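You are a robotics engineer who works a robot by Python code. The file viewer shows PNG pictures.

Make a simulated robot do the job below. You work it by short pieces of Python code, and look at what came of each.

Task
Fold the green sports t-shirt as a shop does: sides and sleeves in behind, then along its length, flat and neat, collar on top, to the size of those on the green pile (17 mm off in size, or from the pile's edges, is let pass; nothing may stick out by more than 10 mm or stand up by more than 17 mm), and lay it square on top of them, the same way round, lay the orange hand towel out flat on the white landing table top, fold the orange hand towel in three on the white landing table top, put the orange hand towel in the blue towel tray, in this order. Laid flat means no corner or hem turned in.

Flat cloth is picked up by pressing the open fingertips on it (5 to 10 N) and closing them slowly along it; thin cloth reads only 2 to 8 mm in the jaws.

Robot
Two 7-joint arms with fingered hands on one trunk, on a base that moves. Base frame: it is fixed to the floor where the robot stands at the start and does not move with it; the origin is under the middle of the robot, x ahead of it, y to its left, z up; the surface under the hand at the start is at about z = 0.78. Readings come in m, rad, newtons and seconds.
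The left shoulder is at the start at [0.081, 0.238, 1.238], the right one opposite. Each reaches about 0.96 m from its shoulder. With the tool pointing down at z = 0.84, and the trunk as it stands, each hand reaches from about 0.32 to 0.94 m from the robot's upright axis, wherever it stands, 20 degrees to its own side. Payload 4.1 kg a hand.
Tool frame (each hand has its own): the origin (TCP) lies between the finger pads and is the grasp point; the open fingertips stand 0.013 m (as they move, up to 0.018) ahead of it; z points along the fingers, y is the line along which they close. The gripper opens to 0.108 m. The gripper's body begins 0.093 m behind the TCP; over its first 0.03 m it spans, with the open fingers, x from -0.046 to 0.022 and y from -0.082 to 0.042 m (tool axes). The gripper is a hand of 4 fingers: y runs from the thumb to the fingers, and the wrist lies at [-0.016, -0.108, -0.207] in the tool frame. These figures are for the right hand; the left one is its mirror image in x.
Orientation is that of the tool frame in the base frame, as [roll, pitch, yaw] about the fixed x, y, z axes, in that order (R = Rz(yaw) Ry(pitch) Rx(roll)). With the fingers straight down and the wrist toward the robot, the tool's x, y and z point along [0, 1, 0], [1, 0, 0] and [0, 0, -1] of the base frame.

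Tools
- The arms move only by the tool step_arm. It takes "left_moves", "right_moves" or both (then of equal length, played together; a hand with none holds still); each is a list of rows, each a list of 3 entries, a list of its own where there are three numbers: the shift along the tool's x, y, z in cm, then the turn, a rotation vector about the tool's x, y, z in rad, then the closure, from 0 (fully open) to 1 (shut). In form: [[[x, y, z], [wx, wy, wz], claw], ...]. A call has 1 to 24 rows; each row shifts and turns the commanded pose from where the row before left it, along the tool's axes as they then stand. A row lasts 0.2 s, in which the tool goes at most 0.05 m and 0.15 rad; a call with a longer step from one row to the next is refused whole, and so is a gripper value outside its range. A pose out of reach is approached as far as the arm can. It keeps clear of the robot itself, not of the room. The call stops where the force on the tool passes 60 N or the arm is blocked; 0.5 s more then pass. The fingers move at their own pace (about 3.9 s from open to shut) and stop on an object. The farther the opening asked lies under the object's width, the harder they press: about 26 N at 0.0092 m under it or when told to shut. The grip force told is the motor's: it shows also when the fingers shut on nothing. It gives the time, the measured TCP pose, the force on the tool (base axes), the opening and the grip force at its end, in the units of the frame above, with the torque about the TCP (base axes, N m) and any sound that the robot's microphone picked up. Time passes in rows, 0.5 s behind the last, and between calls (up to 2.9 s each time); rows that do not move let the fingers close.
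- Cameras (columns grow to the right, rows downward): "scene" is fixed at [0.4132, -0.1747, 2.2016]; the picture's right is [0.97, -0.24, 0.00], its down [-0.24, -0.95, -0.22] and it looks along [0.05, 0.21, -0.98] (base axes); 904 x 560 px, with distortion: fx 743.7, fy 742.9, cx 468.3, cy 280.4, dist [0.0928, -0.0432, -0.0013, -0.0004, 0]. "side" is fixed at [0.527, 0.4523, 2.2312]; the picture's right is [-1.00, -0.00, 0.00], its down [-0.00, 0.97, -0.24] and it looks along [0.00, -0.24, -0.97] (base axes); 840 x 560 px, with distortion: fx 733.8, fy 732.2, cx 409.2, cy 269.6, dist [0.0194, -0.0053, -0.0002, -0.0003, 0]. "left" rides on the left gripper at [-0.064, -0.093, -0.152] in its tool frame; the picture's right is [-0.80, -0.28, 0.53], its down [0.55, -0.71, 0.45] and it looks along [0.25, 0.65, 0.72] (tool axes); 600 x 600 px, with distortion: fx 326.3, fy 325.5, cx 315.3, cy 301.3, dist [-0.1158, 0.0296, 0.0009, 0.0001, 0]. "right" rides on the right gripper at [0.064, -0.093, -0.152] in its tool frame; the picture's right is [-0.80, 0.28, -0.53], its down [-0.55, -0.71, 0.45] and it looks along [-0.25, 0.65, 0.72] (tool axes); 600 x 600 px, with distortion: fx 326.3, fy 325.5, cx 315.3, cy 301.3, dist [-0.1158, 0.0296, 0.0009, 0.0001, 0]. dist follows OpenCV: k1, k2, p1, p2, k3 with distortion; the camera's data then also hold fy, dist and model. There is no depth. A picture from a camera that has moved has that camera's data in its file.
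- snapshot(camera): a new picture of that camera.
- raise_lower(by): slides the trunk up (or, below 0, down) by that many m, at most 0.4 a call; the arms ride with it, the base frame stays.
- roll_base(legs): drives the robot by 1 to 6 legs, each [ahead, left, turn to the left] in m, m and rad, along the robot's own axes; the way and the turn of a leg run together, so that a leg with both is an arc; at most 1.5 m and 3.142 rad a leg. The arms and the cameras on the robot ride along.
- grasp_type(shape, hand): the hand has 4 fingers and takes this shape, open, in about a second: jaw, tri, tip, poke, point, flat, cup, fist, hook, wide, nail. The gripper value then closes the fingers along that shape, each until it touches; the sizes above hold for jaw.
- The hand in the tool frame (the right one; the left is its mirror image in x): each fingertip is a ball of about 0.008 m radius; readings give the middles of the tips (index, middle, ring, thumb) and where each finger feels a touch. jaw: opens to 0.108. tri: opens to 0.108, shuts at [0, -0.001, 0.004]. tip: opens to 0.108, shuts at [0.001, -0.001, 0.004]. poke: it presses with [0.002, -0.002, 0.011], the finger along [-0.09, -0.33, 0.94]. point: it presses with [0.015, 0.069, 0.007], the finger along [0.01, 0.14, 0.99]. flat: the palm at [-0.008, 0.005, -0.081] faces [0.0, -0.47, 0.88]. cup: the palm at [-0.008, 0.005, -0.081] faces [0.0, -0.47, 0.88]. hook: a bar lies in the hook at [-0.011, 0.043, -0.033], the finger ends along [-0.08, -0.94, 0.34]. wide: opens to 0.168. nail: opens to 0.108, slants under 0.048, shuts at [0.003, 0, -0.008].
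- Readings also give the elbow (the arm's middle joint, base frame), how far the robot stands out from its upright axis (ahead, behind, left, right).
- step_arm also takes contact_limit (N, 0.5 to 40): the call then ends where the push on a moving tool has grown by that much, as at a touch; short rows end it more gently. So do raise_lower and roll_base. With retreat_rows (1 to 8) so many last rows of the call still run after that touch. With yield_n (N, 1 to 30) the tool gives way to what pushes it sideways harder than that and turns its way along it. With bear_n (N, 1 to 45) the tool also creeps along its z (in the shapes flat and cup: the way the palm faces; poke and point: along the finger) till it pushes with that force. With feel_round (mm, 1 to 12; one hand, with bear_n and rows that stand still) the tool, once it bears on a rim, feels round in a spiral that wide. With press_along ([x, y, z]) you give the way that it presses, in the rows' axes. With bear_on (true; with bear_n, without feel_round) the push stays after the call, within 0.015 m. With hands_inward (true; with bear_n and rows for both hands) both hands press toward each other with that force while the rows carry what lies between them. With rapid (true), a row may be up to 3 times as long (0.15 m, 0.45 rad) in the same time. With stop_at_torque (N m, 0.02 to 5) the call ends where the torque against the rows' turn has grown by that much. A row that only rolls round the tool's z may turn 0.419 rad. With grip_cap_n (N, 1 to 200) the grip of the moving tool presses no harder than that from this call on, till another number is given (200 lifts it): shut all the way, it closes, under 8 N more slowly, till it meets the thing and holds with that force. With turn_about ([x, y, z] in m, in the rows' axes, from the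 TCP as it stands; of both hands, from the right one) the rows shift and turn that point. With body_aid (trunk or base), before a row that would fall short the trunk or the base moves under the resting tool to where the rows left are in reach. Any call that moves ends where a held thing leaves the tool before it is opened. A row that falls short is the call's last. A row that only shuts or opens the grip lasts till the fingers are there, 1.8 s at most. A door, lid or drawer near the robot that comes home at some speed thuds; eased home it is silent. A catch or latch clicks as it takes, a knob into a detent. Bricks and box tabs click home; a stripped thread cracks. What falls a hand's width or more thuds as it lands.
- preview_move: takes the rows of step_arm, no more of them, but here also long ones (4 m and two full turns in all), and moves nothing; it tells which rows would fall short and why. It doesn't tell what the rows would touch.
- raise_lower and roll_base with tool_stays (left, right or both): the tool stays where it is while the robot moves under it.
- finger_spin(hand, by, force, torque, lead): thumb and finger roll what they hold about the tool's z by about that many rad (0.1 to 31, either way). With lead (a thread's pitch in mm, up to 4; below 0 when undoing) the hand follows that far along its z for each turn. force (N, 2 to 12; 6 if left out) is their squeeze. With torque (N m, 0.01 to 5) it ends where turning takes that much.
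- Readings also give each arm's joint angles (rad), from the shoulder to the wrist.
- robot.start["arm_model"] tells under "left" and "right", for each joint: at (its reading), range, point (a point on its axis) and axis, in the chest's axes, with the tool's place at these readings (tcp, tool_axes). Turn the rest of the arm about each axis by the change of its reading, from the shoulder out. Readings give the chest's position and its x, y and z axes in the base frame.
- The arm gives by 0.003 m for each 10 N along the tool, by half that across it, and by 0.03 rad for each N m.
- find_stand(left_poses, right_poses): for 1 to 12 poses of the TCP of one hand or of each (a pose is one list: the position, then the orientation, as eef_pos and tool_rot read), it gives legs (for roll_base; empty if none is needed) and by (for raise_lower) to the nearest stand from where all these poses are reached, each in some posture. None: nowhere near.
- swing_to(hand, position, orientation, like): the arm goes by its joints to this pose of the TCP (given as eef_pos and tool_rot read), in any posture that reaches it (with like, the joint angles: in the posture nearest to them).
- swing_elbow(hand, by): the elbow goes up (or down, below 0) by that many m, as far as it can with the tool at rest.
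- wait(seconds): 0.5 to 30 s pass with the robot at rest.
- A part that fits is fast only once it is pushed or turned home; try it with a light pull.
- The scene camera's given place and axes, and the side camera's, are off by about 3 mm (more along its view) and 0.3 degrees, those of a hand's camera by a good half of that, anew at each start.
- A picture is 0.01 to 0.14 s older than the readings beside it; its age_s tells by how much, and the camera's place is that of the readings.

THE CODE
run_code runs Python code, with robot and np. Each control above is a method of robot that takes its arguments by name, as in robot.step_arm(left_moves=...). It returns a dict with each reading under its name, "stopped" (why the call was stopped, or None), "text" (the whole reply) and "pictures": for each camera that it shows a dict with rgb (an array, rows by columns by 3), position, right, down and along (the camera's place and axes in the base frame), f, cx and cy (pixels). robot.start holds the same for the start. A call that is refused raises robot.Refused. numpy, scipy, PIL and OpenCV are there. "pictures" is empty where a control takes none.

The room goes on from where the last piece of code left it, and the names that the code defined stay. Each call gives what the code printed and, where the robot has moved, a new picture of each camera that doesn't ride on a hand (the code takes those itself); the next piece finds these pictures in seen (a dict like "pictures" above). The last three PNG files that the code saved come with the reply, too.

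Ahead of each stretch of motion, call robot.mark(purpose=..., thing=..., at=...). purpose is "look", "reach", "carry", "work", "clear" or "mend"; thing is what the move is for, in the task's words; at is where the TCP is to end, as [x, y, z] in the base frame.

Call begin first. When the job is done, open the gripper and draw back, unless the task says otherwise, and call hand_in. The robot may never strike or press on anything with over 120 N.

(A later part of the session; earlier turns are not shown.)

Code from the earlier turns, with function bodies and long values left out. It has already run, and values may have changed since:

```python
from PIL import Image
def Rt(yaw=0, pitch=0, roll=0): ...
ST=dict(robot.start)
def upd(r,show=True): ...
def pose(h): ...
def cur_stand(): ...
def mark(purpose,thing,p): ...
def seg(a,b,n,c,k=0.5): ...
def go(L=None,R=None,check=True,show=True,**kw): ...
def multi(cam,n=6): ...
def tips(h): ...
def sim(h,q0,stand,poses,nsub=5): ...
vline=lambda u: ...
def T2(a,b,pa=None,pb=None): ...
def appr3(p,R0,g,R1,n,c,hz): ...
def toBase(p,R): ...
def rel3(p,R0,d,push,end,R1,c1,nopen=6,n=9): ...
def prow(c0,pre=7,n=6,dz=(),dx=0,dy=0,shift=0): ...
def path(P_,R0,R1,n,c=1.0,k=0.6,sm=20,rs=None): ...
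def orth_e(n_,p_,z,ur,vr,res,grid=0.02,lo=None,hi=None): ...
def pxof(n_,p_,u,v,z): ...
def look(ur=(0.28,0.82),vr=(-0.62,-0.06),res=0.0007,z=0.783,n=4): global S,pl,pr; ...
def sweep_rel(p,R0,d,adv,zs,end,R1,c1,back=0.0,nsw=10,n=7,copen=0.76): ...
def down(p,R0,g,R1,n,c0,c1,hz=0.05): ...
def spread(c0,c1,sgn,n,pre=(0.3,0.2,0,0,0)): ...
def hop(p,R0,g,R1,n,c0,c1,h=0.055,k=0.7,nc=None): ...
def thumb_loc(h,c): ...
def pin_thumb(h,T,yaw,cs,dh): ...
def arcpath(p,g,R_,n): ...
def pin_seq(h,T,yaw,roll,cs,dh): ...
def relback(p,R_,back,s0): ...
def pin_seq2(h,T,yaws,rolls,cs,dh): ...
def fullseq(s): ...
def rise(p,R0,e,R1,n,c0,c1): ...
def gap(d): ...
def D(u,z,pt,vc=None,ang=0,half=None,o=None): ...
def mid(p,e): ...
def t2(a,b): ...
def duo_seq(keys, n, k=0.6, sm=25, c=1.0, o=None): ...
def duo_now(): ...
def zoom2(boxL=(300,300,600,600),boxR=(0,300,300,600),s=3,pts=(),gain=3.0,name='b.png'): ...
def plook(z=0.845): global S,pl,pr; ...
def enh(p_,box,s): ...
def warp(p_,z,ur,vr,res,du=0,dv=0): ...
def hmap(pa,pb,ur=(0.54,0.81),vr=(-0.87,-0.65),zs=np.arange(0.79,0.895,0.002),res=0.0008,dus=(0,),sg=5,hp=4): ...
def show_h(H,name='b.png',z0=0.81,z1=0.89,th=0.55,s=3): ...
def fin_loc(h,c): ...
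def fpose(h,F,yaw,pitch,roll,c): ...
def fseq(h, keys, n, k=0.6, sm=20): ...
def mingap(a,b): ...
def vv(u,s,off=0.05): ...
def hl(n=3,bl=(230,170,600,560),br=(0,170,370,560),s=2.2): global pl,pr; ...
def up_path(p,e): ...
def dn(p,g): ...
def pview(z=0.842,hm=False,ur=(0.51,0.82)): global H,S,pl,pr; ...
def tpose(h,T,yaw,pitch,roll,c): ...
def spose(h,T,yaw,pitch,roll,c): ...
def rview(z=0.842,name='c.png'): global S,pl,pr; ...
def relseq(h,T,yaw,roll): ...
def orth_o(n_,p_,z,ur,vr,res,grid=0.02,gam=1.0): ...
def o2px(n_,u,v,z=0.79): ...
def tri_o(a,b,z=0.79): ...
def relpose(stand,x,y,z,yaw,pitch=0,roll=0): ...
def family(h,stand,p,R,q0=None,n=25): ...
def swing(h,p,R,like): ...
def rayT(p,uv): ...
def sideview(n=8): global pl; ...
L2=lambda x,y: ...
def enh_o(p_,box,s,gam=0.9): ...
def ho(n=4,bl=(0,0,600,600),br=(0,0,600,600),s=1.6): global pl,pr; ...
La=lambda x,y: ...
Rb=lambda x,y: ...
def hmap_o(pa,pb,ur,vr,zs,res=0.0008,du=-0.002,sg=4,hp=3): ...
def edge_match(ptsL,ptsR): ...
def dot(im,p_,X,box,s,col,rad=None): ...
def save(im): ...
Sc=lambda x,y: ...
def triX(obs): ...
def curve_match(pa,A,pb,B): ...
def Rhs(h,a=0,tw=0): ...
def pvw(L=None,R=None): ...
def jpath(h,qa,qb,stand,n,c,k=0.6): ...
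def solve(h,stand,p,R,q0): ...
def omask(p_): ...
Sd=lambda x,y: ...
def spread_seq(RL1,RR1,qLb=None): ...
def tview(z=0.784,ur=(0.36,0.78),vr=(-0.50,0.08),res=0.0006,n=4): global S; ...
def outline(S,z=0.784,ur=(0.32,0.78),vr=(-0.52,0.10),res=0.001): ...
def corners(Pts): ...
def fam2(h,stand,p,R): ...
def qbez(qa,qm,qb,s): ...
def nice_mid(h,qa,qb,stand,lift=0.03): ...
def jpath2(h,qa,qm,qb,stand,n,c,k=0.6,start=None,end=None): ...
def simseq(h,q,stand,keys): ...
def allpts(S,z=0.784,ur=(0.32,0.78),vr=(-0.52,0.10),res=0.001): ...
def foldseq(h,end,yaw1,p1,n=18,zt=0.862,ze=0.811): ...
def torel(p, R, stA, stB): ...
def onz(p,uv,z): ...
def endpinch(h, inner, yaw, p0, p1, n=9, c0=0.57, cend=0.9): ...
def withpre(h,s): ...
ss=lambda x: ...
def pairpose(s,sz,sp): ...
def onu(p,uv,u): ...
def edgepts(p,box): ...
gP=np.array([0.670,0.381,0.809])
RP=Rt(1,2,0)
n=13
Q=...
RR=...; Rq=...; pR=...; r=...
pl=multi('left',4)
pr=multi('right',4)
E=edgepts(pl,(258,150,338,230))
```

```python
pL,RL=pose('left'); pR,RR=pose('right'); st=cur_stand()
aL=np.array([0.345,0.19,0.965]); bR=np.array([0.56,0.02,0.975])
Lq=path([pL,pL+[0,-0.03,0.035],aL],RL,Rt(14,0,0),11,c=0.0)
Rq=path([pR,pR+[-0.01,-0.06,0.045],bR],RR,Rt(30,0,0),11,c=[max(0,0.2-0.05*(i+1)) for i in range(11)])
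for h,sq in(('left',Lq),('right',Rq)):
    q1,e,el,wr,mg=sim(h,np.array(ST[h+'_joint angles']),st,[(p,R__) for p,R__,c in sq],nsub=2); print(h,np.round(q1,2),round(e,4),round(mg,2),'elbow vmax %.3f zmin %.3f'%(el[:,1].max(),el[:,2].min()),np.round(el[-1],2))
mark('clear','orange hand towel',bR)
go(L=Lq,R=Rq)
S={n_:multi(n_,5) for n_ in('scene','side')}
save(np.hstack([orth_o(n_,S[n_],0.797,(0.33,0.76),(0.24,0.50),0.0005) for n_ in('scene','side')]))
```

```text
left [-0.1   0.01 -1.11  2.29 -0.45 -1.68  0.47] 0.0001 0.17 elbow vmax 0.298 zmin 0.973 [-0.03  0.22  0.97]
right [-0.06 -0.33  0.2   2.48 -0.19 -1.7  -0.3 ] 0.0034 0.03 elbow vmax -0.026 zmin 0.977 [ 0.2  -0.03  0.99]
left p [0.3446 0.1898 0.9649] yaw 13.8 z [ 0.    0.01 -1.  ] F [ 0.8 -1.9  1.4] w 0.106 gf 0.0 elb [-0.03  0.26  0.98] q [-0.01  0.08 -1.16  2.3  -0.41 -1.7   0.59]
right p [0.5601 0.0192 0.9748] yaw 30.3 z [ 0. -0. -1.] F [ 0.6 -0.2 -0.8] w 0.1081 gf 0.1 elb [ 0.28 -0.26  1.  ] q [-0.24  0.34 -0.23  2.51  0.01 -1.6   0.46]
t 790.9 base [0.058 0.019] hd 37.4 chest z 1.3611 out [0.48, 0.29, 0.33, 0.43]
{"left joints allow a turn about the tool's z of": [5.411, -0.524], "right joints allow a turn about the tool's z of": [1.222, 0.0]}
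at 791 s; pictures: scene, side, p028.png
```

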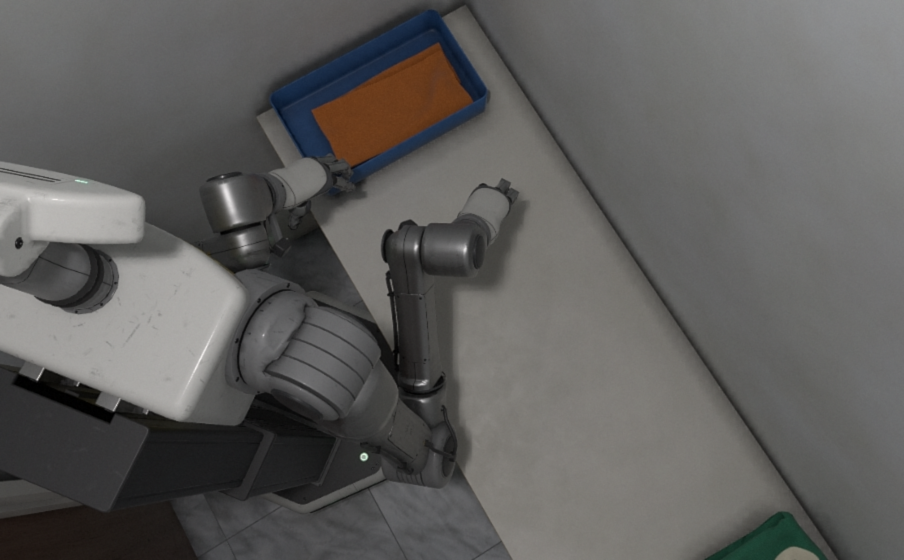

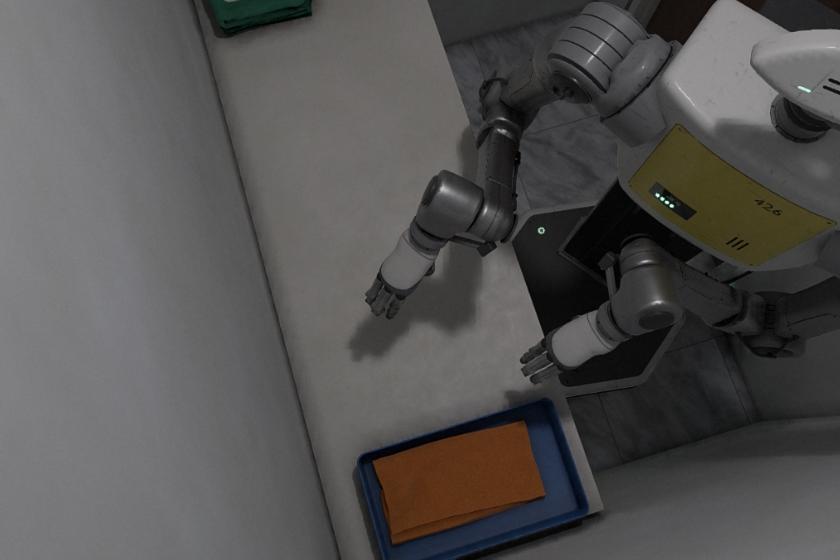

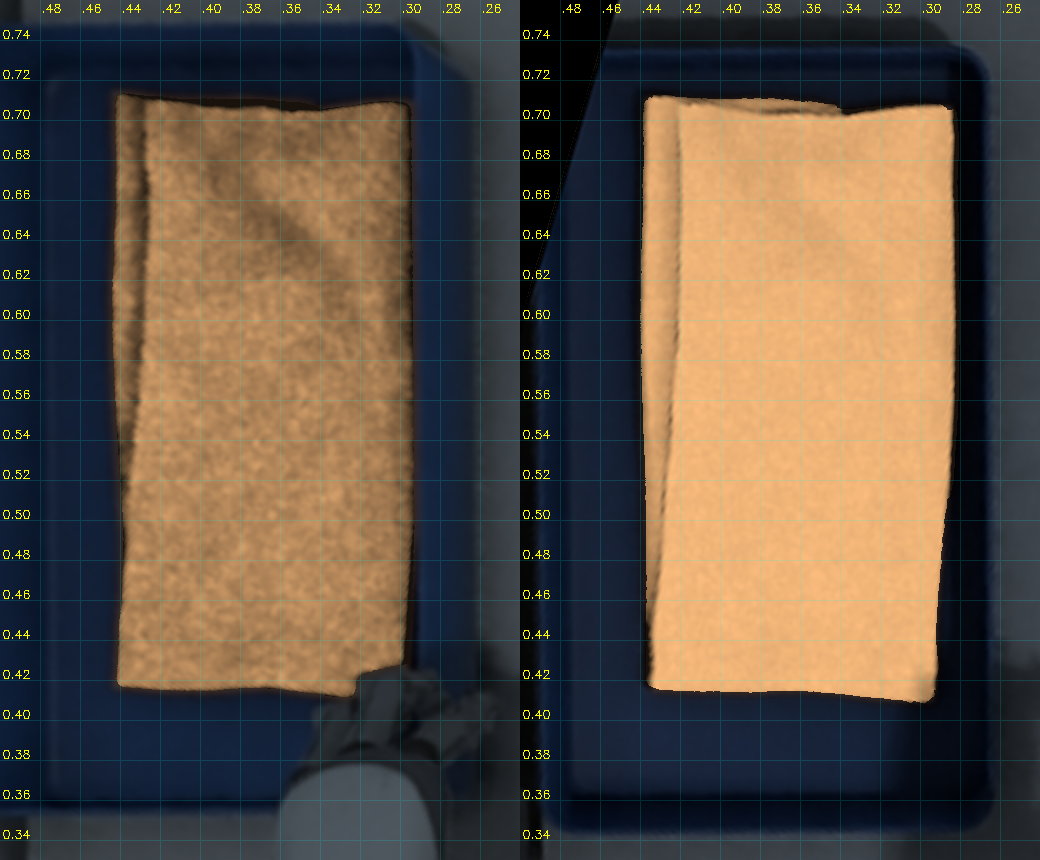

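Request:
hand_in()

```text
Handed in.
```

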